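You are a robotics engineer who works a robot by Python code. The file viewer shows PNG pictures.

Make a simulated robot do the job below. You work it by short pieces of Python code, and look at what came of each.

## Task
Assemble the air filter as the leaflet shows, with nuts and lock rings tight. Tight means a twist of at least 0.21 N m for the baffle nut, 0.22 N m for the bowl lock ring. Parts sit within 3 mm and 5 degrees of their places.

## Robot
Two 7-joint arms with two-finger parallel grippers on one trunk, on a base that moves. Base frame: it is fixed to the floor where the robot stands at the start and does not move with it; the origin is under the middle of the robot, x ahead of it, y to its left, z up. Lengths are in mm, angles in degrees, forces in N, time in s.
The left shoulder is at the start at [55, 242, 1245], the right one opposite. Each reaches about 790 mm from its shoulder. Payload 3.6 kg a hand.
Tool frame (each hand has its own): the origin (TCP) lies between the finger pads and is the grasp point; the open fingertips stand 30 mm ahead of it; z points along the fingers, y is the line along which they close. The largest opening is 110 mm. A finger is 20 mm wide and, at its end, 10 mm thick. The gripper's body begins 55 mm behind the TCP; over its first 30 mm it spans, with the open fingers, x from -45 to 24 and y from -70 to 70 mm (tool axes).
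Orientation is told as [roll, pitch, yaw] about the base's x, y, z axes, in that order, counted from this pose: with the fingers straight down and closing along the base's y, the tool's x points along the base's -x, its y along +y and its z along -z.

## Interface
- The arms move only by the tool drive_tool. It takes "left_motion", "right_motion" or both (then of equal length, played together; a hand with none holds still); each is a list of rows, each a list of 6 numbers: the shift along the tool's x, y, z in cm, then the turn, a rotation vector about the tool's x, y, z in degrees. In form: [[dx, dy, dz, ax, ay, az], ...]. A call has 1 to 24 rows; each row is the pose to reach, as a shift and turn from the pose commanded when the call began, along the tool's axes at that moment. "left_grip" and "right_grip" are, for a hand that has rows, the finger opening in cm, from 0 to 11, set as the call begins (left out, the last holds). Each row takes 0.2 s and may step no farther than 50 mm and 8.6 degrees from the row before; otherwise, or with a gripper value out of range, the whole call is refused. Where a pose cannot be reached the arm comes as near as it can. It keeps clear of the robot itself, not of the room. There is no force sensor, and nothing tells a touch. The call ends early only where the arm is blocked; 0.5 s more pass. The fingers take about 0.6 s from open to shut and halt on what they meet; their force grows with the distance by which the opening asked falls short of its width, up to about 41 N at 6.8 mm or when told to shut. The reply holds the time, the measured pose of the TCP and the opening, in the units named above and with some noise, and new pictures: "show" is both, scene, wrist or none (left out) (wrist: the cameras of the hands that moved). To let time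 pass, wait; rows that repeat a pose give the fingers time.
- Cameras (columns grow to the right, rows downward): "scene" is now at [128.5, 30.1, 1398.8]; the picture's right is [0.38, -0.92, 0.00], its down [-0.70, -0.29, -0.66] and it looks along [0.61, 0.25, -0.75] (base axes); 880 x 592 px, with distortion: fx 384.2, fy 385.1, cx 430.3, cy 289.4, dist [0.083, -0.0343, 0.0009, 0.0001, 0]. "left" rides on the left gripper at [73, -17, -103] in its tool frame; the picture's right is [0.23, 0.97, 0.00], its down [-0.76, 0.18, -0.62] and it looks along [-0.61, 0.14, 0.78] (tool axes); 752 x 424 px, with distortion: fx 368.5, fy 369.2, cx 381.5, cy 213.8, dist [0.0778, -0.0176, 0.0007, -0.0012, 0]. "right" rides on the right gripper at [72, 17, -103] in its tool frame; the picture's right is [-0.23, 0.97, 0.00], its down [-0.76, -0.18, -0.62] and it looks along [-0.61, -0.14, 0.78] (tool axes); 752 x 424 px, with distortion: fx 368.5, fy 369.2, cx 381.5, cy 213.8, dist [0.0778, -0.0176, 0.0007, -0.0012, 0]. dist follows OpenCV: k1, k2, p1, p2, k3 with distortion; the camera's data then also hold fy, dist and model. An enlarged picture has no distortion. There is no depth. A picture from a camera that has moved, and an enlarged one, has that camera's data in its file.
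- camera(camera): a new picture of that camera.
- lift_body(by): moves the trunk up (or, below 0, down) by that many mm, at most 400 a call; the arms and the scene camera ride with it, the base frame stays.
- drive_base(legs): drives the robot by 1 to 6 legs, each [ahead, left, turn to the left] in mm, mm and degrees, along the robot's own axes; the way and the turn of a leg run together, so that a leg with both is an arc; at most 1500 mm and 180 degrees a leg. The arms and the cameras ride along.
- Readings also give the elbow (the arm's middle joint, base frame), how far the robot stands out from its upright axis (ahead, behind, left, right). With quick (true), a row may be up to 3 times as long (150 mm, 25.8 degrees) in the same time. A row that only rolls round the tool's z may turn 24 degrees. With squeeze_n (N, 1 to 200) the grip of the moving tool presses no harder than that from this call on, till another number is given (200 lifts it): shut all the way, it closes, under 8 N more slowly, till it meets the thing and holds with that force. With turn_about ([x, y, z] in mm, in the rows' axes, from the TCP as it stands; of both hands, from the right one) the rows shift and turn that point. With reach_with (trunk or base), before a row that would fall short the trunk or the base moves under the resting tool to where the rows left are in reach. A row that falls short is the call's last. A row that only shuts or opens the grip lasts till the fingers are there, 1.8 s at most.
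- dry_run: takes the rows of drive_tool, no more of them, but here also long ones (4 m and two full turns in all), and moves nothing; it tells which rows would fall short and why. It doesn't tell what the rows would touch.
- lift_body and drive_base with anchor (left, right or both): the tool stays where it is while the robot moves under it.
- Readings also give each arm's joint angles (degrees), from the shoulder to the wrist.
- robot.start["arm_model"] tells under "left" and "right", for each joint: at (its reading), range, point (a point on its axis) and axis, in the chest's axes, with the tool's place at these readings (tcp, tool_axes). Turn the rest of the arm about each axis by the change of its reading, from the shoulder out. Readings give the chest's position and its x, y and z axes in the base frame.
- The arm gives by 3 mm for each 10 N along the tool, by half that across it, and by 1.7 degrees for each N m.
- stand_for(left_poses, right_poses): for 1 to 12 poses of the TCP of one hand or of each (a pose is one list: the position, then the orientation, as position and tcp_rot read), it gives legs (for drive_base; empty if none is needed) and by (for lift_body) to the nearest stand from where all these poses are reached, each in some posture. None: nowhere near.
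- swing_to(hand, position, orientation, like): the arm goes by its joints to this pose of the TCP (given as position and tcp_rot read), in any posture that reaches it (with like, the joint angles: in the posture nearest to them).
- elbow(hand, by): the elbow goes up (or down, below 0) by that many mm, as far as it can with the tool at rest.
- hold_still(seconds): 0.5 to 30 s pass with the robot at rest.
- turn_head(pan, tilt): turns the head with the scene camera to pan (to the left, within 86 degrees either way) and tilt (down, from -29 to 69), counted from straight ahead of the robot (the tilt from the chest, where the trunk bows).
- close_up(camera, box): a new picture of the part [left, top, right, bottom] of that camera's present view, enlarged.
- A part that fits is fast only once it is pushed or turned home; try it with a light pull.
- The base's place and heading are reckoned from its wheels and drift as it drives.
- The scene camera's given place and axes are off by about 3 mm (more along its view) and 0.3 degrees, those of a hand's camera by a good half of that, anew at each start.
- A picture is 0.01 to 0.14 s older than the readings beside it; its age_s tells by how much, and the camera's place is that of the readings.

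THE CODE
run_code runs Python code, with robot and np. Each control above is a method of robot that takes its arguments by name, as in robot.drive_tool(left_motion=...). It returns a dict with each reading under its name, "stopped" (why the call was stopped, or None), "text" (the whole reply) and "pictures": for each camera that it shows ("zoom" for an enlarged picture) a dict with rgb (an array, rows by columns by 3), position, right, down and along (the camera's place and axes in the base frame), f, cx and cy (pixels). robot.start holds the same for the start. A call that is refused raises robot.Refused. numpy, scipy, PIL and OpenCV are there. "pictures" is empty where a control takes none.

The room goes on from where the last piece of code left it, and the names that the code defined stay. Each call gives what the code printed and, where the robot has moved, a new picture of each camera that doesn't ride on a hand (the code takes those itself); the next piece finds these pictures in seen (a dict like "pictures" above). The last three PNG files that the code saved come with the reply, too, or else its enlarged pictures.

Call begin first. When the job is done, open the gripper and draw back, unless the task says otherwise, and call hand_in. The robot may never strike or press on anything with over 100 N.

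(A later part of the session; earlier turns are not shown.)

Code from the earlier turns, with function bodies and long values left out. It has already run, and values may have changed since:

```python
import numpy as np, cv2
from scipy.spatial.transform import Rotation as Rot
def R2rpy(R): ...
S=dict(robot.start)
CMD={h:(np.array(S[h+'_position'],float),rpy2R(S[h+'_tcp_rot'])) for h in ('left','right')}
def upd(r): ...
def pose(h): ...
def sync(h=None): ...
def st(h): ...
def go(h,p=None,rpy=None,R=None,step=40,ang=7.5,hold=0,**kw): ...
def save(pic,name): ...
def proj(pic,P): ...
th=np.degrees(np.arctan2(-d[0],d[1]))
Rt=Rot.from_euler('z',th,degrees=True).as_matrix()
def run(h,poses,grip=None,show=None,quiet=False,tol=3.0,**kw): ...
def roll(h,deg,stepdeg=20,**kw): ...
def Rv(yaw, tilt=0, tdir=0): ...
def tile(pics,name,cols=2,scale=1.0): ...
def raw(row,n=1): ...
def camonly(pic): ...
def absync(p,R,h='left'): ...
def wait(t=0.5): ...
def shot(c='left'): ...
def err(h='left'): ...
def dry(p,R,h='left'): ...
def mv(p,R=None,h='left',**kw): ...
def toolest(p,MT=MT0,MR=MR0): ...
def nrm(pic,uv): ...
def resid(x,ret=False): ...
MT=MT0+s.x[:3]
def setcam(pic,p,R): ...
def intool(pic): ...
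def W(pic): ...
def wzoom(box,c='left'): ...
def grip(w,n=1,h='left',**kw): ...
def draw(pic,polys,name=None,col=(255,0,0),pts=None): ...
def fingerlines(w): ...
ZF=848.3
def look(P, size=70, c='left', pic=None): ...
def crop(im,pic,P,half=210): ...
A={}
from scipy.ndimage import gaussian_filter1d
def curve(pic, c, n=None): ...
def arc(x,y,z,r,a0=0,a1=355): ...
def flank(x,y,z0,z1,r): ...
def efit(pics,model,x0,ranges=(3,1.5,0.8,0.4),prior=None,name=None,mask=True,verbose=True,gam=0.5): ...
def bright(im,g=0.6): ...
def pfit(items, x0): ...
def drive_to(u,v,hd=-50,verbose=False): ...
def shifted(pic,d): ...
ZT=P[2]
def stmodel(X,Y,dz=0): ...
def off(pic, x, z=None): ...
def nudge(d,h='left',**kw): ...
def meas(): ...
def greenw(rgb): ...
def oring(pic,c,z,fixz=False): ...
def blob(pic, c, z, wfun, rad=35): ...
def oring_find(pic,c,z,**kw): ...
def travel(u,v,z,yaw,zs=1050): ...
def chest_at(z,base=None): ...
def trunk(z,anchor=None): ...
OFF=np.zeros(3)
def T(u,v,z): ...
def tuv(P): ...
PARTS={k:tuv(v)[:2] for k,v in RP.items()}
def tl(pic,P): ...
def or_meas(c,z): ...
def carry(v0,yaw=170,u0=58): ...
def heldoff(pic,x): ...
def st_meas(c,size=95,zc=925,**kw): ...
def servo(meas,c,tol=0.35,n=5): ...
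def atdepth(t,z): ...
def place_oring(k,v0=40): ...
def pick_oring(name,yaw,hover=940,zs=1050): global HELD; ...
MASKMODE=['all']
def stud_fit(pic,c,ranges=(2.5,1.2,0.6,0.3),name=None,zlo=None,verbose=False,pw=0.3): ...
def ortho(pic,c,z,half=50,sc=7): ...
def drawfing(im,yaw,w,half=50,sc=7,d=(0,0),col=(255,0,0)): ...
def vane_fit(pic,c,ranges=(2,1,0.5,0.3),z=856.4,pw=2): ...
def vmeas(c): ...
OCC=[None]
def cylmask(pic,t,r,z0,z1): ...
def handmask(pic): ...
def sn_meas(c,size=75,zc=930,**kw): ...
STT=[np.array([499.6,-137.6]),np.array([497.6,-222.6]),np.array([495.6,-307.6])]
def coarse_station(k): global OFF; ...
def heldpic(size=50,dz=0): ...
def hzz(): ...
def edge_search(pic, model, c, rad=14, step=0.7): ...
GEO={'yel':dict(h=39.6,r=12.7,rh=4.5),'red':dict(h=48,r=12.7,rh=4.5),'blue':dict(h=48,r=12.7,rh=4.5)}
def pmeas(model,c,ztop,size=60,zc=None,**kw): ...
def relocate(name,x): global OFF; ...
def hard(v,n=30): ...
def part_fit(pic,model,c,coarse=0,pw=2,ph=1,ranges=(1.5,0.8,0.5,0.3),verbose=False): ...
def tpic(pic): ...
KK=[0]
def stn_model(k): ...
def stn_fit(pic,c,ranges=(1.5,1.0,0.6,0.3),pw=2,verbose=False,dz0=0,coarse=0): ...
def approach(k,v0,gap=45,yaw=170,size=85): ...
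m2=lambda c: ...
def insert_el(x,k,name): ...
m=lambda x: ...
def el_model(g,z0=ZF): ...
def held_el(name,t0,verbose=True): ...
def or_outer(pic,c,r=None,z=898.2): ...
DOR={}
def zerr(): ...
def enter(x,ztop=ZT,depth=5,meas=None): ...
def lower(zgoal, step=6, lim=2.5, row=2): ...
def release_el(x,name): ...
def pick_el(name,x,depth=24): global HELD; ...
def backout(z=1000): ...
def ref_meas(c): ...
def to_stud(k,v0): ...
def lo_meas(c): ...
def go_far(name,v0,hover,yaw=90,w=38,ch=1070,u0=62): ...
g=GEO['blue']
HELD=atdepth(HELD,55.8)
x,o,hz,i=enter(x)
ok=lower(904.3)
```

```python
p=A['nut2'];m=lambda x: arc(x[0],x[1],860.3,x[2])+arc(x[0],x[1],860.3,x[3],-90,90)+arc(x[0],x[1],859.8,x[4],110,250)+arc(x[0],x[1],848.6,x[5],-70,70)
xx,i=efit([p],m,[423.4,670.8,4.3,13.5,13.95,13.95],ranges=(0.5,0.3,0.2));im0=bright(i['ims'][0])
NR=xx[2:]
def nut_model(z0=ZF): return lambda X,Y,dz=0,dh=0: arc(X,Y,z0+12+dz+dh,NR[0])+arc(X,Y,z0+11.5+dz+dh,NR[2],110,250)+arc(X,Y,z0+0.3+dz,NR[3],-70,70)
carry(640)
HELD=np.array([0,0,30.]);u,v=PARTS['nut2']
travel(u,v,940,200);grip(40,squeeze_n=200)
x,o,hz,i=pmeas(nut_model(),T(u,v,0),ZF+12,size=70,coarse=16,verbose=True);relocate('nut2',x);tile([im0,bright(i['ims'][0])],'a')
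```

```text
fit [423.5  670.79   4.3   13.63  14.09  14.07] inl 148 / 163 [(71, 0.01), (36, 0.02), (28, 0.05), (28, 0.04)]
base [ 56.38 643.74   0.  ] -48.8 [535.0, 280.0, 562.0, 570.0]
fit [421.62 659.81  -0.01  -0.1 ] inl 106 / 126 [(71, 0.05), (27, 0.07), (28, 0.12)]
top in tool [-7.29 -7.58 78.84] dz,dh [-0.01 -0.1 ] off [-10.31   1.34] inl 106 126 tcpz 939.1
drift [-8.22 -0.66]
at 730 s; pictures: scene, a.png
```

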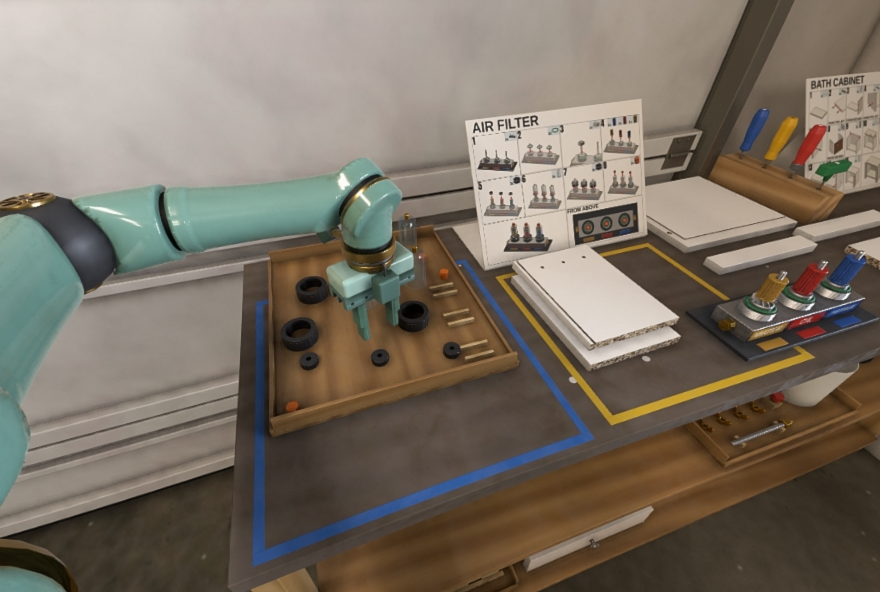

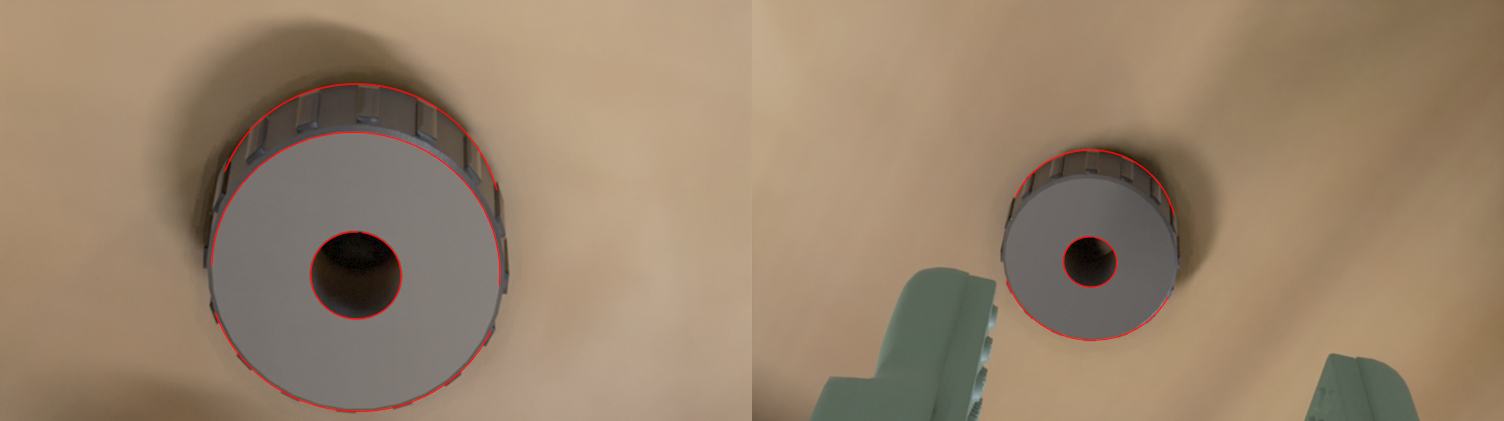

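```python
def reframe(dth):
    global th,Rt,OFF
    P=T(*STT[1],0);th+=dth;Rt=Rot.from_euler('z',th,degrees=True).as_matrix();OFF=P-Rt@np.r_[STT[1],0]
reframe(0.65);MT=MT+[0,-0.3,0]
def pick_nut(x,w=40):
    global HELD
    zt=ZF+12;HELD=np.array([0,0,30.]);mdl=nut_model()
    meas=lambda c:pmeas(mdl,c,zt,size=55,zc=zt-5,ph=3,ranges=(1,0.5,0.3),coarse=4)
    x,o,hz,i=meas(x);nudge(o);nudge([0,0,zt+5-hz],step=10);wait()
    x,o,hz,i=servo(meas,x,0.8,3);nudge([0,0,ZF+1.8-hz],step=4);wait()
    for k in range(6):
        x,o,hz,i=meas(x)
        if abs(i['t'][0])<0.35 and abs(i['t'][1])<1.2:break
        nudge(o*0.8);wait()
    im1=i['ims'][0]
    print('w',grip(0,squeeze_n=14));wait()
    x,o,hz,i=meas(x);t0=i['t']+[0,0,12]
    nudge([0,0,25],step=6);wait()
    t,i=held_nut(t0);print('held',t,'expected',t0,S['left_gripper_width']);HELD=atdepth(t,(t[2]+t0[2])/2)
    OCC[0]=[(15,t[2]-13,t[2]+1)]
    tile([bright(im1),bright(i['ims'][0])],'a')
def held_nut(t0):
    p,R=pose('left');pic=look(p+R@np.array([0,0,t0[2]-8]),50);q=tpic(pic);m=nut_model(0)
    x,i=efit([q],lambda x:m(*x),[-t0[0],t0[1],-t0[2]],ranges=(0.8,0.5,0.3),verbose=True);return np.array([-x[0],x[1],-x[2]]),i
pick_nut(x);print(HELD)
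```

```text
top in tool [-7.27 -7.88 78.76] dz,dh [-0.02 -0.02] off [-10.49   1.58] inl 110 126 tcpz 939.1
top in tool [-0.21  1.56 37.55] dz,dh [0.01 0.01] off [ 0.84 -1.33] inl 109 127 tcpz 897.9
top in tool [ 1.07 -0.48 35.61] dz,dh [-0.03 -0.03] off [0.54 1.06] inl 107 127 tcpz 895.9
top in tool [-0.52  0.23 35.91] dz,dh [-0.02 -0.03] off [-0.24 -0.5 ] inl 109 127 tcpz 896.2
top in tool [-0.56 -0.07 20.69] dz,dh [-0.05 -0.04] off [-0.49 -0.32] inl 92 127 tcpz 880.9
top in tool [-1.63  1.22 20.91] dz,dh [0.02 0.01] off [-0.5  -1.99] inl 117 127 tcpz 881.3
top in tool [ 0.45 -0.28 20.18] dz,dh [-0.02 -0.03] off [0.15 0.48] inl 114 127 tcpz 880.4
top in tool [ 0.36 -0.22 20.17] dz,dh [-0.01 -0.02] off [0.13 0.38] inl 116 127 tcpz 880.4
top in tool [ 0.68  0.39 19.06] dz,dh [-0.05 -0.04] off [0.76 0.1 ] inl 98 127 tcpz 879.3
top in tool [ 0.75  0.36 19.06] dz,dh [-0.05 -0.04] off [0.79 0.17] inl 101 127 tcpz 879.3
w 27.5
top in tool [-1.31 -0.03 20.53] dz,dh [ 0.   -0.01] off [-1.03 -0.82] inl 111 117 tcpz 880.8
fit [  1.18  -0.03 -32.33] inl 99 / 117 [(71, 0.02), (22, 0.03), (24, 0.04)]
held [-1.18 -0.03 32.33] expected [-1.31 -0.03 32.53] 27.5
[-1.24 -0.02 32.43]
at 746 s; pictures: scene, a.png
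```

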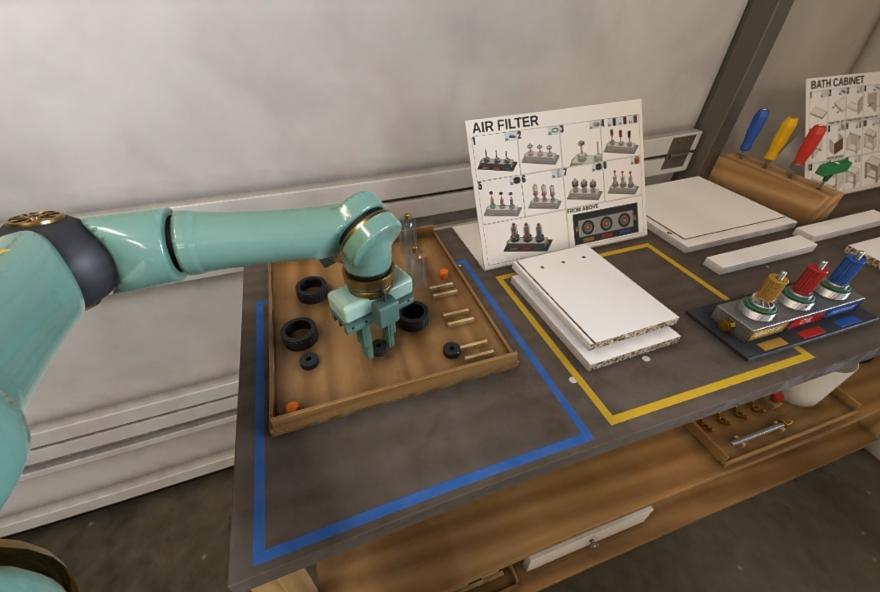

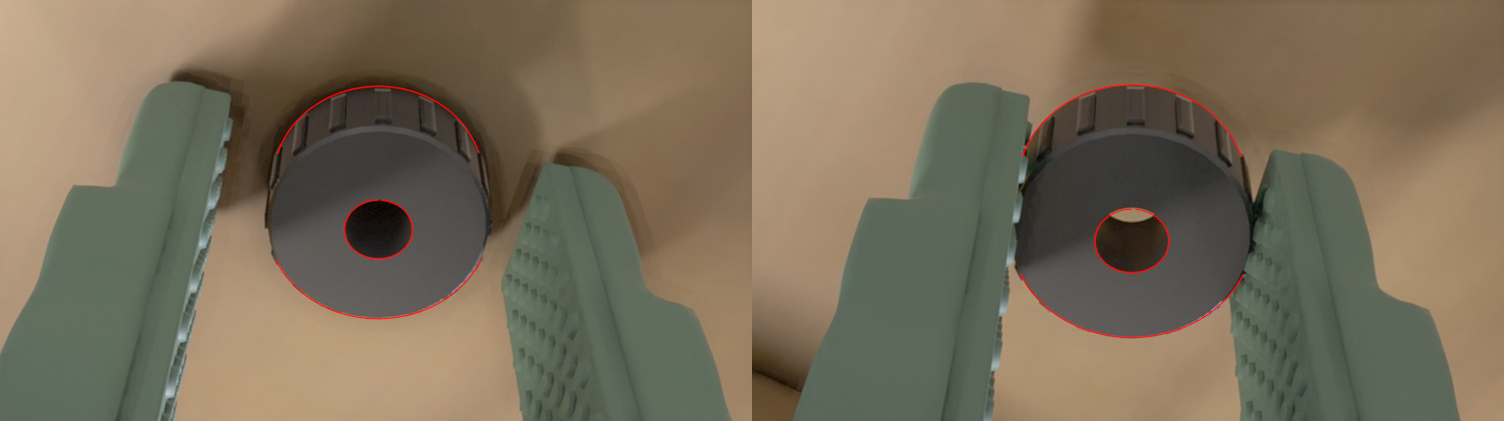

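```python
ZE=951.8
def tip_model(X,Y,dz=0): return arc(X,Y,ZT+dz,2.9,110,250)+arc(X,Y,ZT+dz,2.9,-100,100)+flank(X,Y,ZE+2+dz,ZT-2.5+dz,3.97)
def feat_model(k):
    zb=912.3 if k==0 else 904.3
    return lambda X,Y,dz=0: arc(X,Y,ZE+dz,12.3,-85,85)+arc(X,Y,zb+0.3+dz,12.73,-70,70)+flank(X,Y,zb+dz,ZE-1+dz,12.73)
def mfit(pic,m,c,coarse=2,ranges=(1,0.6,0.3),pw=2,mode='held',verbose=False):
    MASKMODE[0]=mode
    try:
        if coarse: c=edge_search(pic,m,c,coarse,0.3)
        return efit([pic],lambda x:m(*x),[c[0],c[1],0],ranges=ranges,prior=lambda x:hard([x[2]*pw*4],400),verbose=verbose)
    finally: MASKMODE[0]='all'
def ref2(c):
    pic=look(np.r_[c[:2],935],70);x,i=mfit(pic,tip_model,c,verbose=True);xf,i2=mfit(pic,feat_model(KK[0]),x,coarse=1,verbose=True);DOR[KK[0]]=x[:2]-xf[:2];o,hz=heldoff(pic,x)
    print('ref off',o,'hz',round(hz,1),'DOR',DOR[KK[0]]);i['ims']=[draw(dict(pic,rgb=i2['ims'][0]),[curve(pic,q,40)[0] for q in tip_model(*x)],col=(0,255,255))];return x,o,hz,i
def lo2(c):
    pic=look(np.r_[c[:2],935],70);xf,i=mfit(pic,feat_model(KK[0]),c,coarse=2.5);x=np.r_[xf[:2]+DOR[KK[0]],0];o,hz=heldoff(pic,x)
    print('lo off',o,'hz',round(hz,1),'inl',i['inl'],i['n'],'err',err()[:3]);return x,o,hz,i
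def wind(q7=140):
    # yaw (table frame) at which joint 7 would read q7
    yaw=R2rpy(CMD['left'][1])[2]-th;return yaw+(q7-S['left_joint angles'][6])
def nut_to_stud(k,v0):
    KK[0]=k;carry(v0);travel(*STT[k],ZT+42+HELD[2],200,zs=1070);c=coarse_station(k)
    y=wind(138);assert mv(CMD['left'][0],Rv(y));wait();st('left')
    x,o,hz,i=ref2(c);nudge(o);wait();x,o,hz,i=ref2(x);im1=i['ims'][0]
    nudge(np.r_[o,969.5-hz],step=8);wait()
    x,o,hz,i=lo2(x);tile([im1,i['ims'][0]],'a');return x
x=nut_to_stud(0,70)
```

```text
base [58.57 71.47  0.  ] -49.7 [513.0, 312.0, 569.0, 570.0]
drift [-3.09 -3.21] OFF [  2.9  -19.71   0.  ]
left [ 522.8   26.5 1041. ] [ -0.1  -0.1 -93. ] w 27.5 q [  90.3   45.9  -69.6  114.3 -138.6  133.3  134.6] t 760.7
fit [520.76  24.86   0.  ] inl 46 / 83 [(15, 0.17), (40, 0.14), (14, 0.04), (14, 0.27)]
fit [520.26  23.58  -0.01] inl 39 / 89 [(34, 0.13), (27, 0.41), (14, 0.51), (14, 0.13)]
ref off [-2.04 -0.66] hz 1008.4 DOR [0.5  1.29]
fit [520.2   24.04  -0.  ] inl 74 / 80 [(12, 0.09), (40, 0.01), (14, 0.04), (14, 0.02)]
fit [520.93  23.92   0.  ] inl 51 / 90 [(34, 0.11), (28, 0.08), (14, 0.24), (14, 0.23)]
ref off [-0.6  -1.12] hz 1007.8 DOR [-0.73  0.12]
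lo off [-0.08 -0.11] hz 970.6 inl 47 87 err [ 1.06 -0.88  0.76]
at 764 s; pictures: scene, a.png
```

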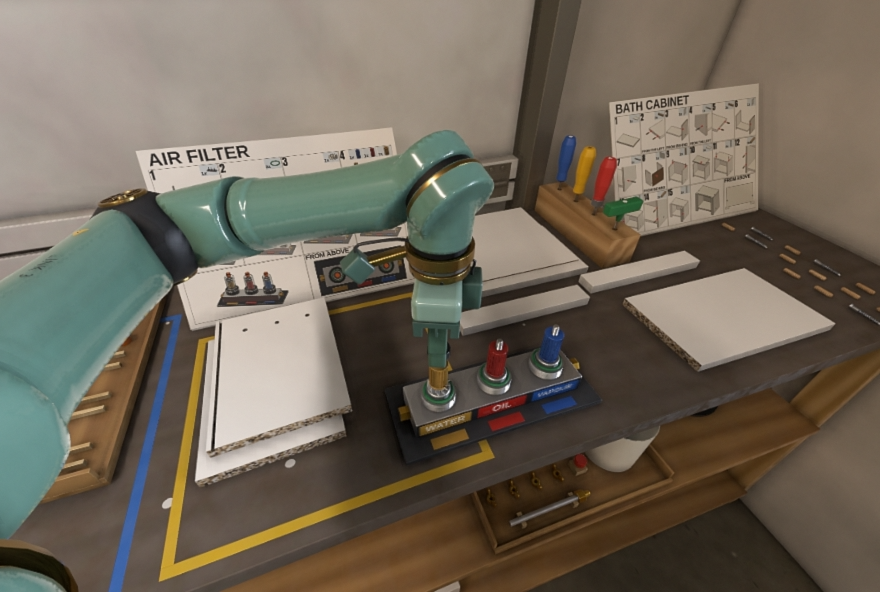

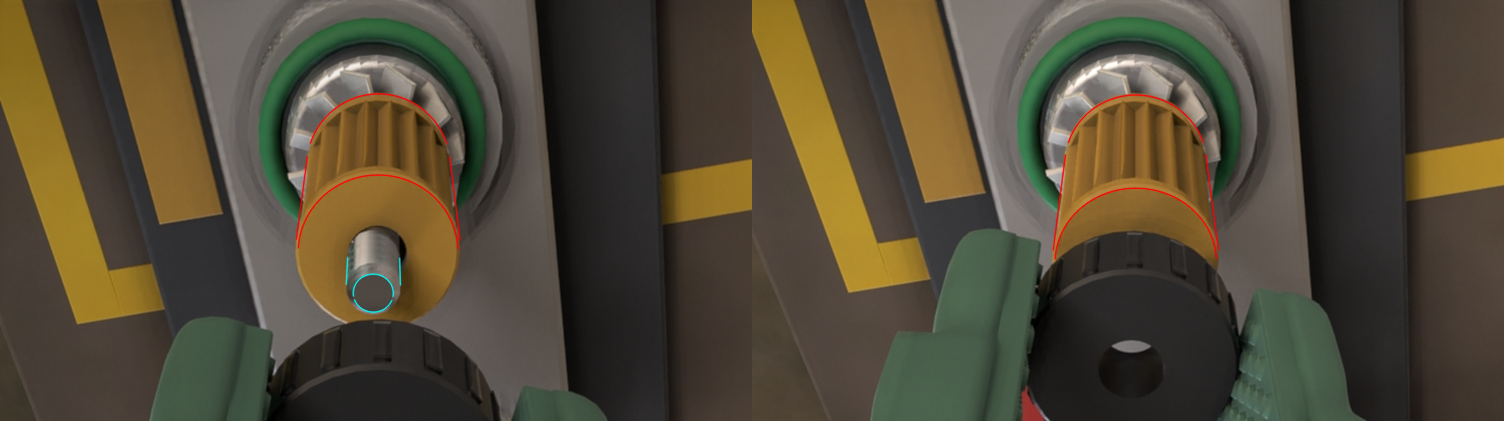

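```python
def hzm():
    q=W(shot());return (q['tp']+q['tR']@HELD)[2]
def hzc(): return (CMD['left'][0]+CMD['left'][1]@HELD)[2]
nudge([0,0,-3],step=1.5);wait();x,o,hz,i=lo2(x)
if np.linalg.norm(o)>0.5: nudge(o*0.8);wait();x,o,hz,i=lo2(x)
for k in range(6):
    nudge([0,0,-1.3]);wait();a=hzm();print(round(hzc(),1),round(a,1),err()[:2])
    if a-hzc()>2.0:break
x,o,hz,i=lo2(x);t,i2=held_nut(HELD);tile([i['ims'][0],bright(i2['ims'][0])],'a')
```

```text
lo off [-0.13 -0.97] hz 967.1 inl 42 79 err [-0.44 -0.18 -0.04]
lo off [-0.14 -0.96] hz 967.1 inl 41 79 err [-0.34  0.59 -0.04]
965.9 966.4 [0.06 0.39]
964.6 965.7 [-0.64 -0.71]
963.3 963.2 [-0.54  1.19]
962.0 962.0 [0.26 0.79]
960.7 960.0 [-0.14 -0.11]
959.4 959.6 [ 0.66 -0.01]
lo off [-0.    1.38] hz 959.6 inl 28 69 err [ 0.66 -0.01 -0.24]
fit [  1.5    0.09 -33.11] inl 90 / 118 [(71, 0.1), (23, 0.04), (24, 0.05)]
at 772 s; pictures: scene, a.png
```

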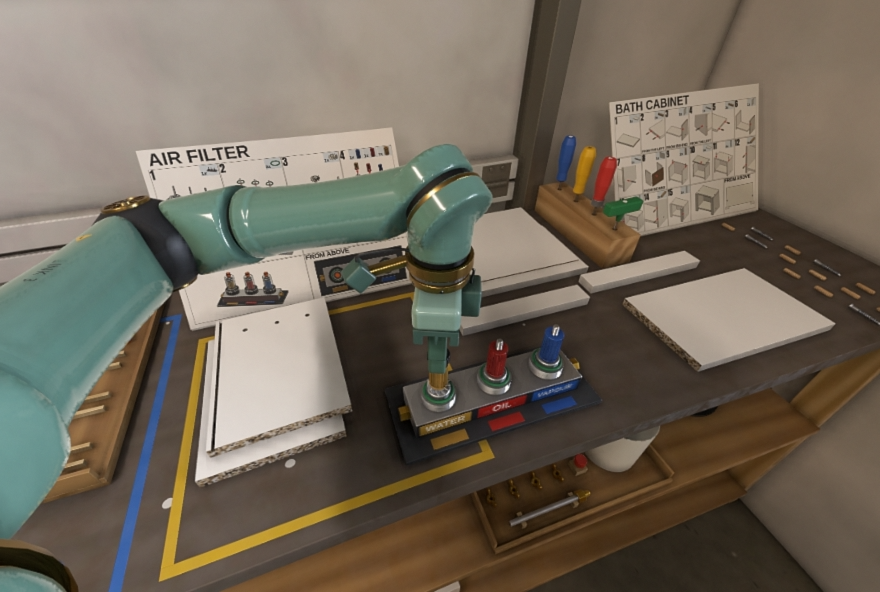

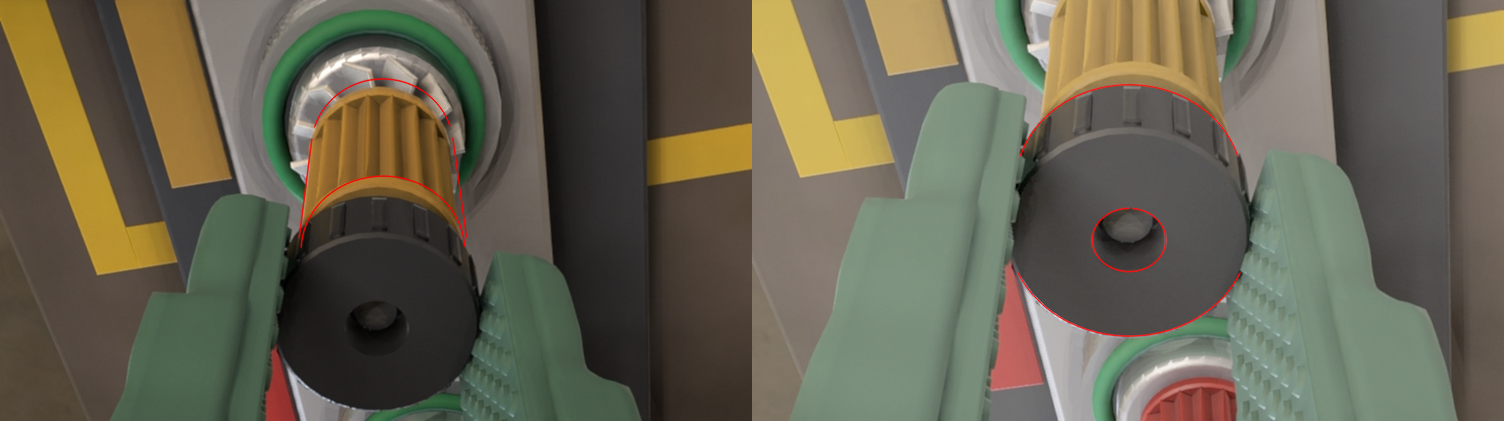

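```python
for k in range(8):
    nudge([0,0,-1.2]);wait();a=hzm();print(round(hzc(),1),round(a,1),err()[:2])
    if a-hzc()>1.9:break
t,i2=held_nut(HELD);z=look(np.r_[x[:2],955],50,'scene');tile([bright(i2['ims'][0]),z],'a')
```

```text
958.2 957.7 [ 0.76 -0.91]
957.0 956.9 [-0.34  0.59]
955.8 956.9 [-0.34  0.59]
954.6 956.9 [-0.34  0.69]
fit [  1.72   0.07 -33.29] inl 100 / 118 [(71, 0.11), (23, 0.06), (24, 0.07)]
at 776 s; pictures: scene, a.png
```

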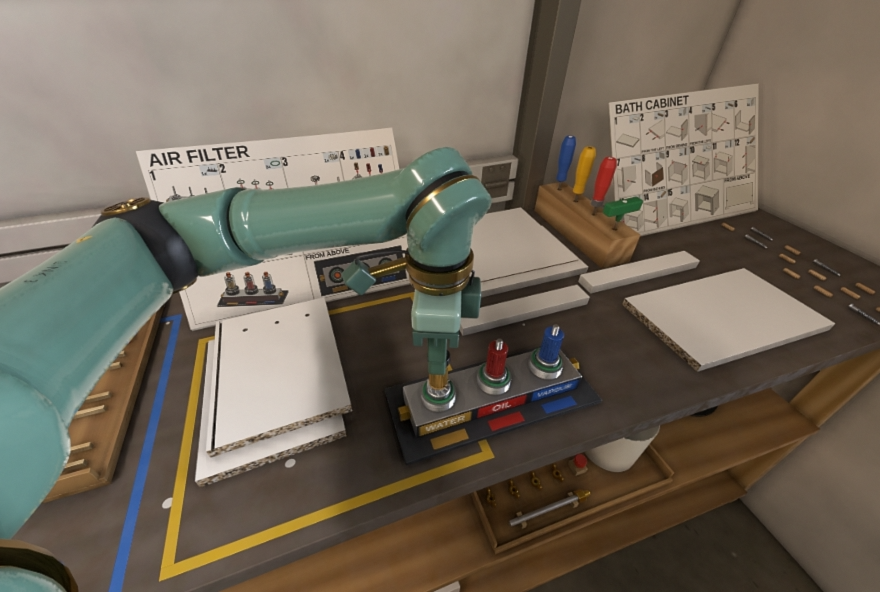

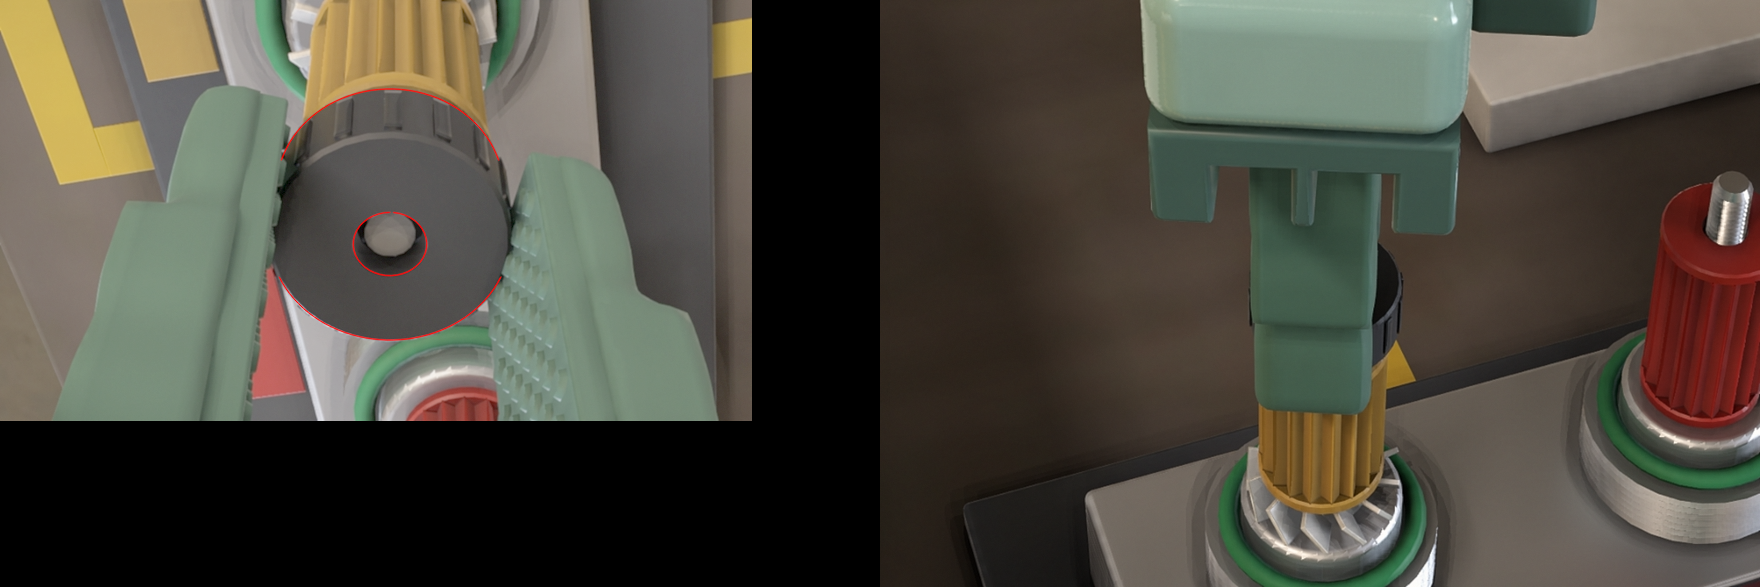

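```python
def twist(deg,dz=0,step=8,**kw):
    # clockwise seen from above, about the held axis
    p,R=CMD['left'];a=p+R@HELD;n=int(np.ceil(abs(deg)/step));ps=[]
    for k in range(1,n+1):
        Rk=R@Rot.from_euler('z',deg*k/n,degrees=True).as_matrix();ps.append((a+[0,0,dz*k/n]-Rk@HELD,Rk))
    for j in range(0,n,20): run('left',ps[j:j+20],quiet=True,**kw)
def lag():
    q=W(shot());return np.degrees(Rot.from_matrix(q['tR']@CMD['left'][1].T).as_rotvec())[2],(q['tp']+q['tR']@HELD)[2],(q['tp']-CMD['left'][0])[:2]
def nut_depth(show=False):
    # how far the stud tip stands above the nut's top face
    p,R=pose('left');pic=look(p+R@(HELD-[0,0,10]),42);q=tpic(pic);X,Y,Z=-HELD[0],HELD[1],-HELD[2]+12
    m=lambda x: arc(x[0],x[1],Z,4.3,-85,85)+arc(x[0],x[1],Z-0.5,14.09,115,245)+arc(x[0],x[1],Z+x[2],2.9,60,300)
    best=None
    for d in np.arange(-4,4.1,1.0):
        x,i=efit([q],m,[X,Y,d],ranges=(0.5,0.3),verbose=False) if abs(d-ND[0])<1.6 else (None,None)
        if i and (best is None or i['inl']>best[1]['inl']): best=(x,i)
    ND[0]=best[0][2];return best
ND=[-2.5];x_,i=nut_depth();print(x_,i['inl'],i['n']);ims=[bright(i['ims'][0])]
nudge([0,0,0.6])
for k in range(6):
    twist(45,-0.15);wait();l=lag();x_,i=nut_depth();print('turn',45*(k+1),'lag',round(l[0],2),'hz',round(l[1],1),'cmd',round(hzc(),1),l[2],'tip',x_,i['inl'],i['n'],'q7',S['left_joint angles'][6],'w',S['left_gripper_width'])
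    if k%2: ims.append(bright(i['ims'][0]))
    if abs(l[0])>0.8:break
tile(ims,'a')
```

```text
[ 1.16 -0.04 -2.02] 83 104
turn 45 lag 0.04 hz 956.7 cmd 955.1 [ 0.76 -0.22] tip [ 1.24 -0.05 -1.94] 90 104 q7 98.0 w 27.5
turn 90 lag -0.14 hz 955.4 cmd 954.9 [ 0.22 -1.05] tip [ 1.44  0.01 -2.03] 88 104 q7 56.5 w 27.5
turn 135 lag -0.32 hz 955.6 cmd 954.8 [-0.12 -0.32] tip [ 1.32 -0.01 -1.72] 81 104 q7 13.9 w 27.5
turn 180 lag -0.29 hz 955.9 cmd 954.6 [ 1.04 -0.21] tip [ 1.49 -0.04 -1.75] 82 104 q7 -28.5 w 27.5
turn 225 lag -0.27 hz 955.1 cmd 954.5 [0.69 0.63] tip [ 1.24 -0.04 -1.27] 87 104 q7 -71.4 w 27.4
turn 270 lag 0.12 hz 955.3 cmd 954.3 [0.85 0.63] tip [ 1.48  0.03 -1.15] 88 104 q7 -114.9 w 27.2
at 789 s; pictures: scene, a.png
```

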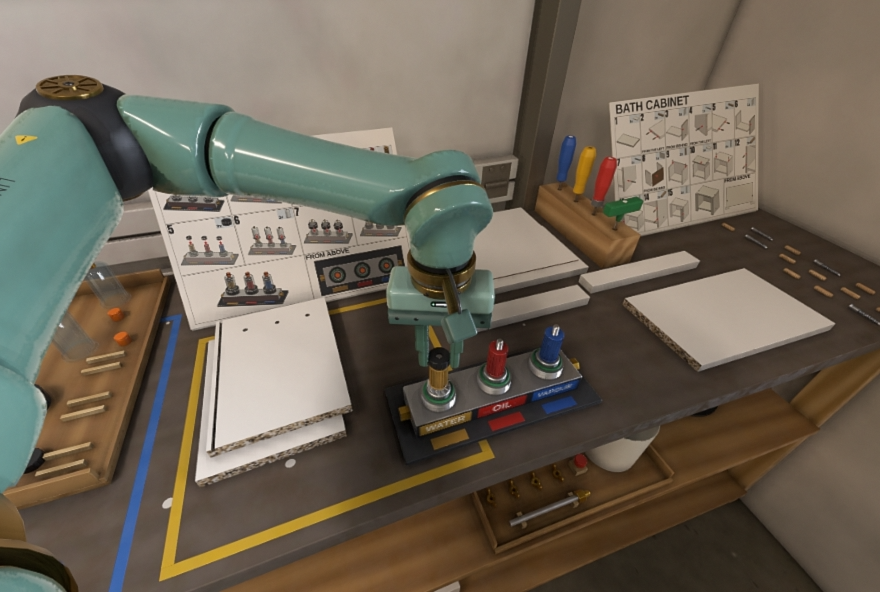

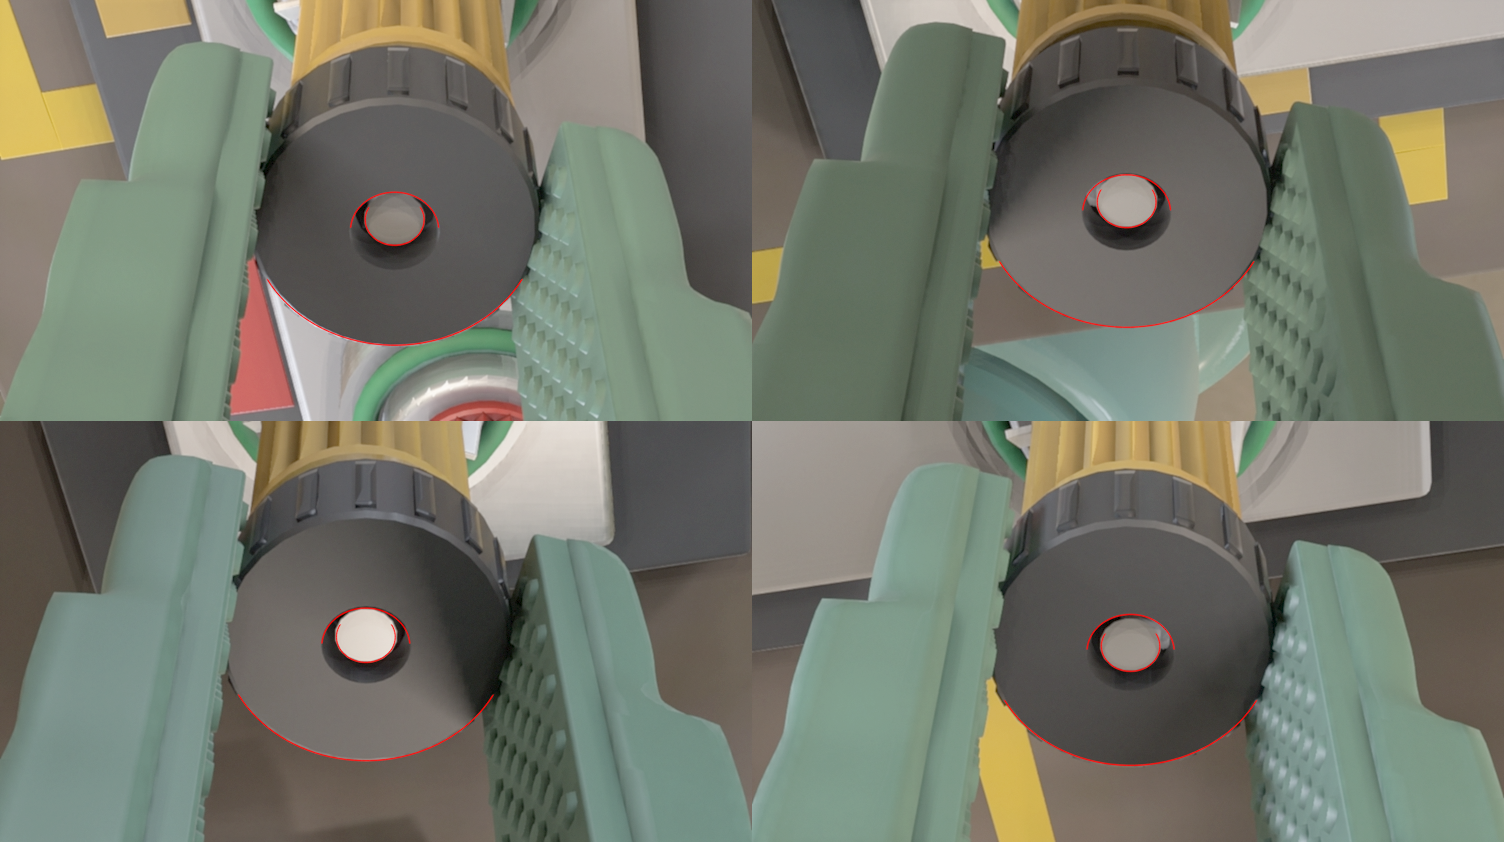

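```python
def ribphase(pic,c,z0,z1,r,n,span=50):
    # angle of the ribs against the tool, from the band facing the camera
    q=tpic(pic);az=np.arctan2(q['position'][1]-c[1],q['position'][0]-c[0]);a=np.radians(np.arange(-span,span+.01,0.25));zz=np.linspace(z0,z1,12)
    P=np.stack([c[0]+r*np.cos(az+a)[None]+0*zz[:,None],c[1]+r*np.sin(az+a)[None]+0*zz[:,None],zz[:,None]+0*a[None]],-1)
    uv=proj(q,P.reshape(-1,3)).reshape(12,-1,2).astype(np.float32);g=cv2.remap((pic['rgb'].mean(2)).astype(np.float32),uv[...,0],uv[...,1],cv2.INTER_LINEAR).mean(0)
    e=np.abs(np.gradient(gaussian_filter1d(g,1.5)));e=e/gaussian_filter1d(e,60);w=np.hanning(len(a))
    f=((e-1)*w*np.exp(1j*n*a)).sum();return np.degrees(np.angle(f))/n,abs(f)/w.sum(),g
def nut_free(c,ztop):
    pic=look(np.r_[c[:2],ztop-5],50);m=lambda X,Y,dz=0: arc(X,Y,ztop+dz,4.3,-85,85)+arc(X,Y,ztop-0.5+dz,14.09,110,250)+arc(X,Y,ztop+dz,13.63,-80,80)+arc(X,Y,ztop-11.7+dz,14.07,-60,60)
    x,i=mfit(pic,m,c,coarse=3,pw=0.7,mode='all');o=off(pic,x,ztop);i['t']=tl(pic,np.r_[x[:2],ztop+x[2]]);print('  nut in tool',i['t'],'inl',i['inl'],i['n']);return x,o,pic['tp'][2]-30-x[2],i
def regrip_nut(x,sq=14,q7=138,unwind=True):
    global HELD
    ztop=ZT-ND[0];p,R=CMD['left'];a=p+R@HELD
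    grip(37,squeeze_n=200);go('left',np.r_[a[:2],ztop-12+1.0+30],quiet=True)
    if unwind: roll('left',-(q7-S['left_joint angles'][6]),20)
    wait();x,o,hz,i=servo(lambda c:nut_free(c,ztop),x,0.5,4)
    grip(0,squeeze_n=sq);wait();x,o,hz,i=nut_free(x,ztop);HELD=i['t']+[0,0,12];return x
def nut_stroke(total=270,pitch=1.5,stepdeg=45,stop=0.55,pre=0.5):
    ims=[];n=int(total/stepdeg);nudge([0,0,-pre])
    for k in range(n):
        twist(stepdeg,-pitch*stepdeg/360);wait();l=lag();x_,i=nut_depth();pic=i.get('pic')
        print('turn',stepdeg*(k+1),'lag',round(l[0],2),'hz',round(l[1],1),'cmd',round(hzc(),1),l[2],'tip',x_,i['inl'],i['n'],'q7',S['left_joint angles'][6],'w',S['left_gripper_width'])
        ims.append(bright(i['ims'][0]))
        if l[0]>stop or S['left_joint angles'][6]<-115:break
    tile(ims[-2:],'a');return l[0]>stop
def nut_depth():
    p,R=pose('left');pic=look(p+R@(HELD-[0,0,10]),42);q=tpic(pic);X,Y,Z=-HELD[0],HELD[1],-HELD[2]+12
    m=lambda x: arc(x[0],x[1],Z,4.3,-85,85)+arc(x[0],x[1],Z-0.5,14.09,115,245)+arc(x[0],x[1],Z+x[2],2.9,60,300)
    best=None
    for d in ND[0]+np.array([-0.7,0,0.7,1.4]):
        x,i=efit([q],m,[X,Y,d],ranges=(0.4,0.3),verbose=False)
        if best is None or i['inl']>best[1]['inl']: best=(x,i)
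    ND[0]=best[0][2];best[1]['pic']=pic;return best
x=regrip_nut(x);tight=nut_stroke()
```

```text
nut in tool [-0.12 -0.12 19.99] inl 103 117
  nut in tool [-0.03 -0.02 19.79] inl 81 100
turn 45 lag -0.07 hz 955.1 cmd 954.1 [ 0.87 -0.2 ] tip [-0.09 -0.09 -1.05] 89 104 q7 82.6 w 27.1
turn 90 lag -0.37 hz 955.0 cmd 954.0 [0.57 0.  ] tip [-0.07 -0.04 -0.89] 92 104 q7 40.5 w 27.1
turn 135 lag -0.18 hz 955.1 cmd 953.8 [ 0.98 -0.34] tip [ 0.02 -0.06 -0.74] 94 104 q7 -1.6 w 27.0
turn 180 lag -0.33 hz 954.6 cmd 953.6 [1.2  0.27] tip [ 0.35 -0.03 -0.64] 78 104 q7 -44.7 w 26.8
turn 225 lag -0.15 hz 954.2 cmd 953.4 [-0.5  -0.15] tip [ 0.81  0.03 -0.39] 90 103 q7 -87.7 w 26.4
turn 270 lag 0.13 hz 954.4 cmd 953.2 [ 0.16 -0.32] tip [ 0.82  0.02 -0.24] 82 102 q7 -131.3 w 26.4
at 809 s; pictures: scene, a.png
```

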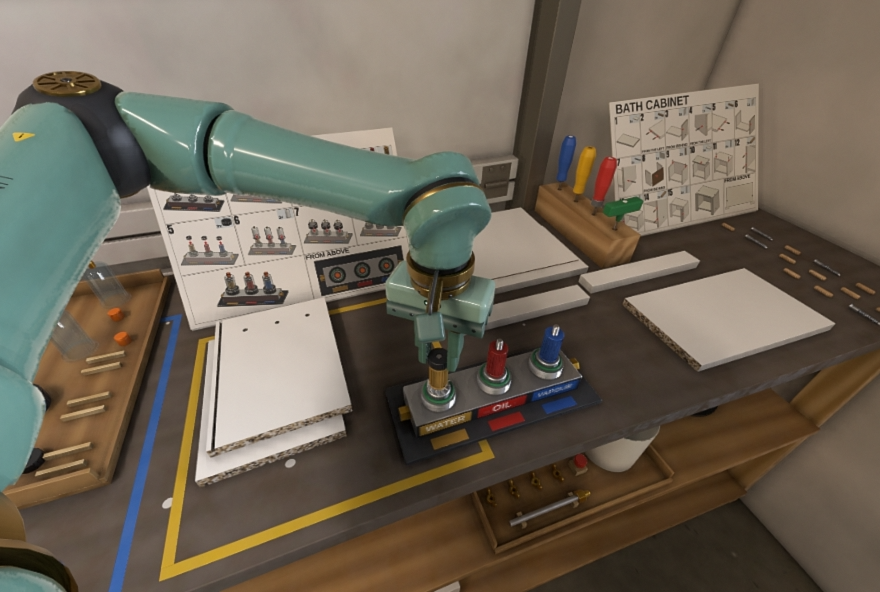

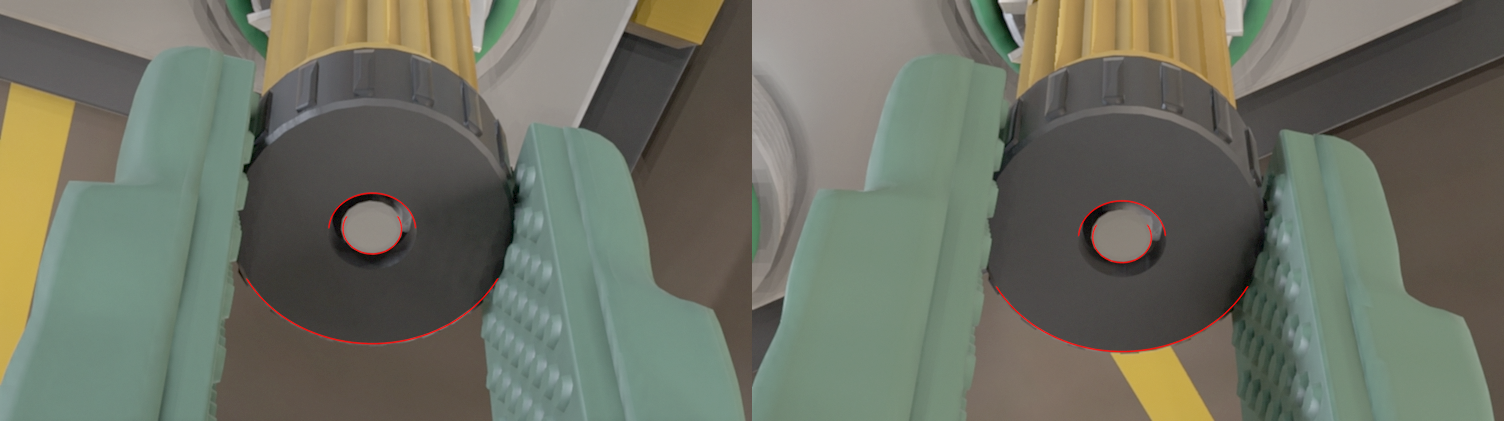

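```python
for s_ in range(2):
    x=regrip_nut(x,sq=12,q7=150);tight=nut_stroke(pitch=1.25,pre=0.2)
    if tight:break
```

```text
nut in tool [ 0.16  0.42 18.21] inl 87 116
  nut in tool [ 0.46 -0.09 18.21] inl 67 97
turn 45 lag 0.14 hz 954.8 cmd 955.1 [ 0.53 -0.07] tip [-0.7  -0.15 -0.14] 88 104 q7 94.1 w 27.1
turn 90 lag -0.4 hz 954.4 cmd 955.0 [0.44 0.06] tip [-0.74 -0.1  -0.05] 92 103 q7 52.1 w 27.0
turn 135 lag -0.36 hz 954.9 cmd 954.8 [ 0.57 -0.72] tip [-0.97 -0.17  0.1 ] 96 103 q7 9.7 w 26.8
turn 180 lag -0.4 hz 954.3 cmd 954.7 [0.31 0.7 ] tip [-1.   -0.14  0.22] 91 103 q7 -33.8 w 26.8
turn 225 lag -0.14 hz 954.4 cmd 954.5 [ 0.95 -0.17] tip [-1.08 -0.14  0.53] 87 103 q7 -76.8 w 26.7
turn 270 lag -0.2 hz 953.6 cmd 954.4 [ 0.77 -0.36] tip [-0.94 -0.19  0.67] 84 103 q7 -120.4 w 26.7
  nut in tool [ 0.41  1.38 19.47] inl 100 113
  nut in tool [-0.43 -0.93 18.52] inl 98 117
  nut in tool [-0.53  0.04 19.63] inl 106 116
  nut in tool [-0.87  0.   20.03] inl 105 117
  nut in tool [-0.79 -0.04 19.24] inl 90 101
turn 45 lag -0.21 hz 952.5 cmd 953.2 [0.11 0.71] tip [ 0.83 -0.09  0.78] 75 104 q7 93.7 w 27.6
turn 90 lag -0.15 hz 952.3 cmd 953.0 [0.16 0.45] tip [ 0.89 -0.05  0.99] 82 104 q7 52.3 w 27.6
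turn 135 lag -0.12 hz 952.9 cmd 952.9 [-0.09  1.48] tip [ 0.95 -0.01  1.13] 93 104 q7 10.1 w 27.6
turn 180 lag -0.01 hz 952.3 cmd 952.7 [0.44 1.25] tip [1.35 0.02 0.89] 74 104 q7 -32.5 w 27.6
turn 225 lag -0.07 hz 952.5 cmd 952.6 [1.65 0.87] tip [1.16 0.06 1.59] 84 104 q7 -75.9 w 27.6
turn 270 lag 0.06 hz 952.2 cmd 952.4 [-0.08  1.19] tip [1.32 0.07 1.6 ] 88 104 q7 -119.3 w 27.6
at 851 s; pictures: scene, a.png
```

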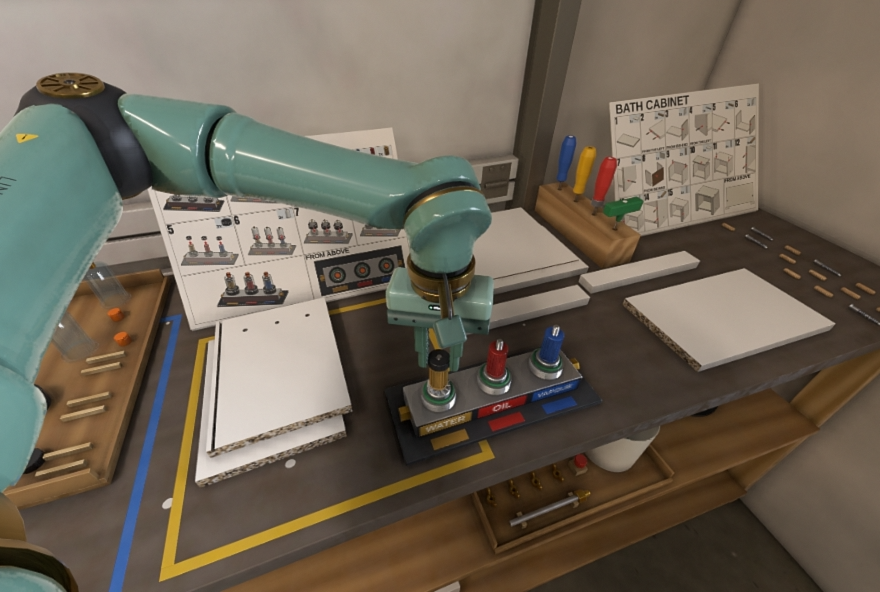

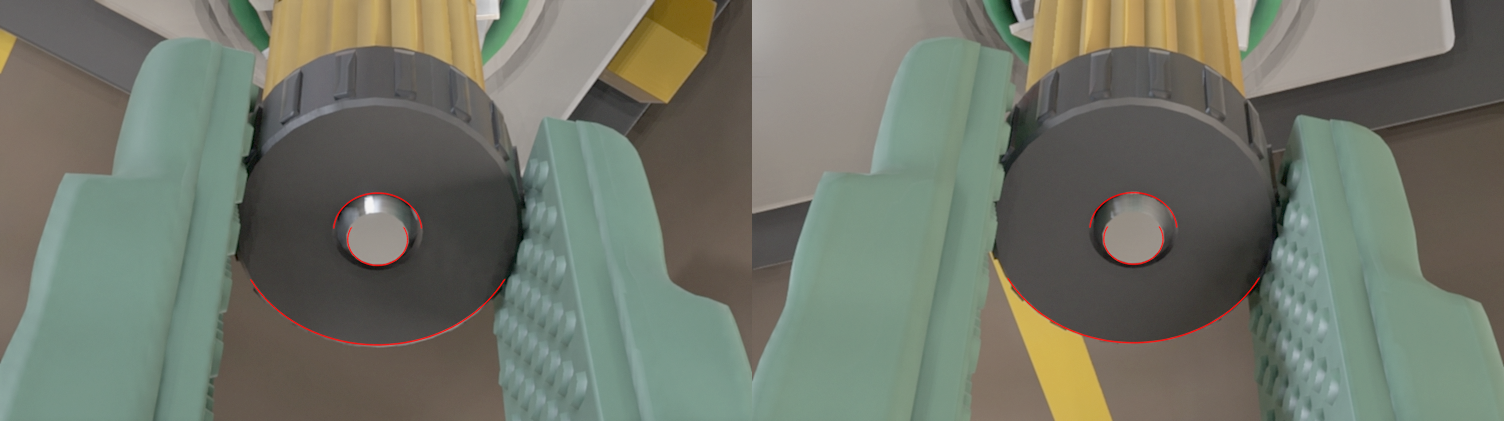

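```python
def nut_stroke(total=270,pitch=1.25,stepdeg=45,stop=0.55,pre=0.2,qmin=-120):
    ims=[];n=int(total/stepdeg);nudge([0,0,-pre]);ph0=None
    for k in range(n+1):
        if k: twist(stepdeg,-pitch*stepdeg/360)
        wait();l=lag();x_,i=nut_depth();ph=ribphase(i['pic'],x_[:2],-HELD[2]+3,-HELD[2]+9,14.2,15)
        print('turn',stepdeg*k,'lag',round(l[0],2),'hz',round(l[1],1),'cmd',round(hzc(),1),'tip',x_,i['inl'],'rib',round(ph[0],1),round(ph[1],2),'q7',S['left_joint angles'][6],'w',S['left_gripper_width'])
        ims.append(bright(i['ims'][0]))
        if (k and l[0]>stop) or S['left_joint angles'][6]<qmin:break
    tile(ims[-2:],'a');return l[0]>stop
x=regrip_nut(x,sq=12,q7=150);tight=nut_stroke(stepdeg=15,stop=0.45)
```

```text
nut in tool [ 0.24 -0.32 19.47] inl 93 116
  nut in tool [ 0.12  0.01 19.35] inl 70 96
turn 0 lag 0.03 hz 952.7 cmd 952.3 tip [0.02 0.04 1.42] 74 rib -11.7 0.35 q7 134.7 w 26.7
turn 15 lag -0.01 hz 952.6 cmd 952.3 tip [ 0.03 -0.08  1.56] 74 rib 11.8 0.36 q7 121.3 w 26.7
turn 30 lag -0.09 hz 952.9 cmd 952.2 tip [-0.02 -0.03  1.62] 80 rib 11.4 0.35 q7 107.7 w 26.7
turn 45 lag 0.24 hz 952.2 cmd 952.2 tip [ 0.11 -0.08  1.5 ] 83 rib 11.7 0.32 q7 94.1 w 26.7
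turn 60 lag -0.14 hz 952.6 cmd 952.1 tip [ 0.29 -0.    1.44] 78 rib 11.7 0.31 q7 80.1 w 26.6
turn 75 lag -0.05 hz 952.5 cmd 952.1 tip [0.33 0.1  1.45] 83 rib 12.0 0.32 q7 66.3 w 26.6
turn 90 lag -0.01 hz 952.7 cmd 952.0 tip [ 0.09 -0.    1.89] 87 rib 11.0 0.31 q7 52.4 w 26.6
turn 105 lag -0.05 hz 951.9 cmd 952.0 tip [ 0.08 -0.04  1.94] 89 rib 11.1 0.33 q7 38.4 w 26.6
turn 120 lag -0.09 hz 952.1 cmd 951.9 tip [0.18 0.01 1.99] 91 rib -11.7 0.34 q7 23.9 w 26.7
turn 135 lag -0.27 hz 952.0 cmd 951.9 tip [0.21 0.07 2.05] 89 rib -10.9 0.36 q7 9.6 w 26.6
turn 150 lag -0.07 hz 951.7 cmd 951.8 tip [0.27 0.06 2.07] 91 rib -10.8 0.37 q7 -4.6 w 26.6
turn 165 lag -0.04 hz 952.3 cmd 951.8 tip [0.47 0.01 1.95] 83 rib 11.8 0.44 q7 -18.9 w 26.6
turn 180 lag -0.14 hz 951.4 cmd 951.7 tip [0.58 0.06 1.86] 75 rib 11.4 0.43 q7 -33.1 w 26.6
turn 195 lag -0.05 hz 951.7 cmd 951.6 tip [0.62 0.14 1.86] 69 rib 10.9 0.38 q7 -47.5 w 26.6
turn 210 lag 0.06 hz 951.6 cmd 951.6 tip [0.38 0.13 2.3 ] 75 rib 10.0 0.31 q7 -61.8 w 26.6
turn 225 lag -0.16 hz 951.2 cmd 951.5 tip [0.35 0.08 2.5 ] 86 rib 9.9 0.36 q7 -76.3 w 26.6
turn 240 lag -0.02 hz 951.3 cmd 951.5 tip [0.38 0.13 2.51] 89 rib 11.9 0.31 q7 -90.9 w 26.6
turn 255 lag -0.2 hz 951.3 cmd 951.4 tip [0.41 0.13 2.53] 88 rib 11.5 0.32 q7 -105.7 w 26.6
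turn 270 lag -0.1 hz 951.3 cmd 951.4 tip [0.49 0.17 2.52] 86 rib 12.0 0.33 q7 -120.0 w 26.6
at 880 s; pictures: scene, a.png
```

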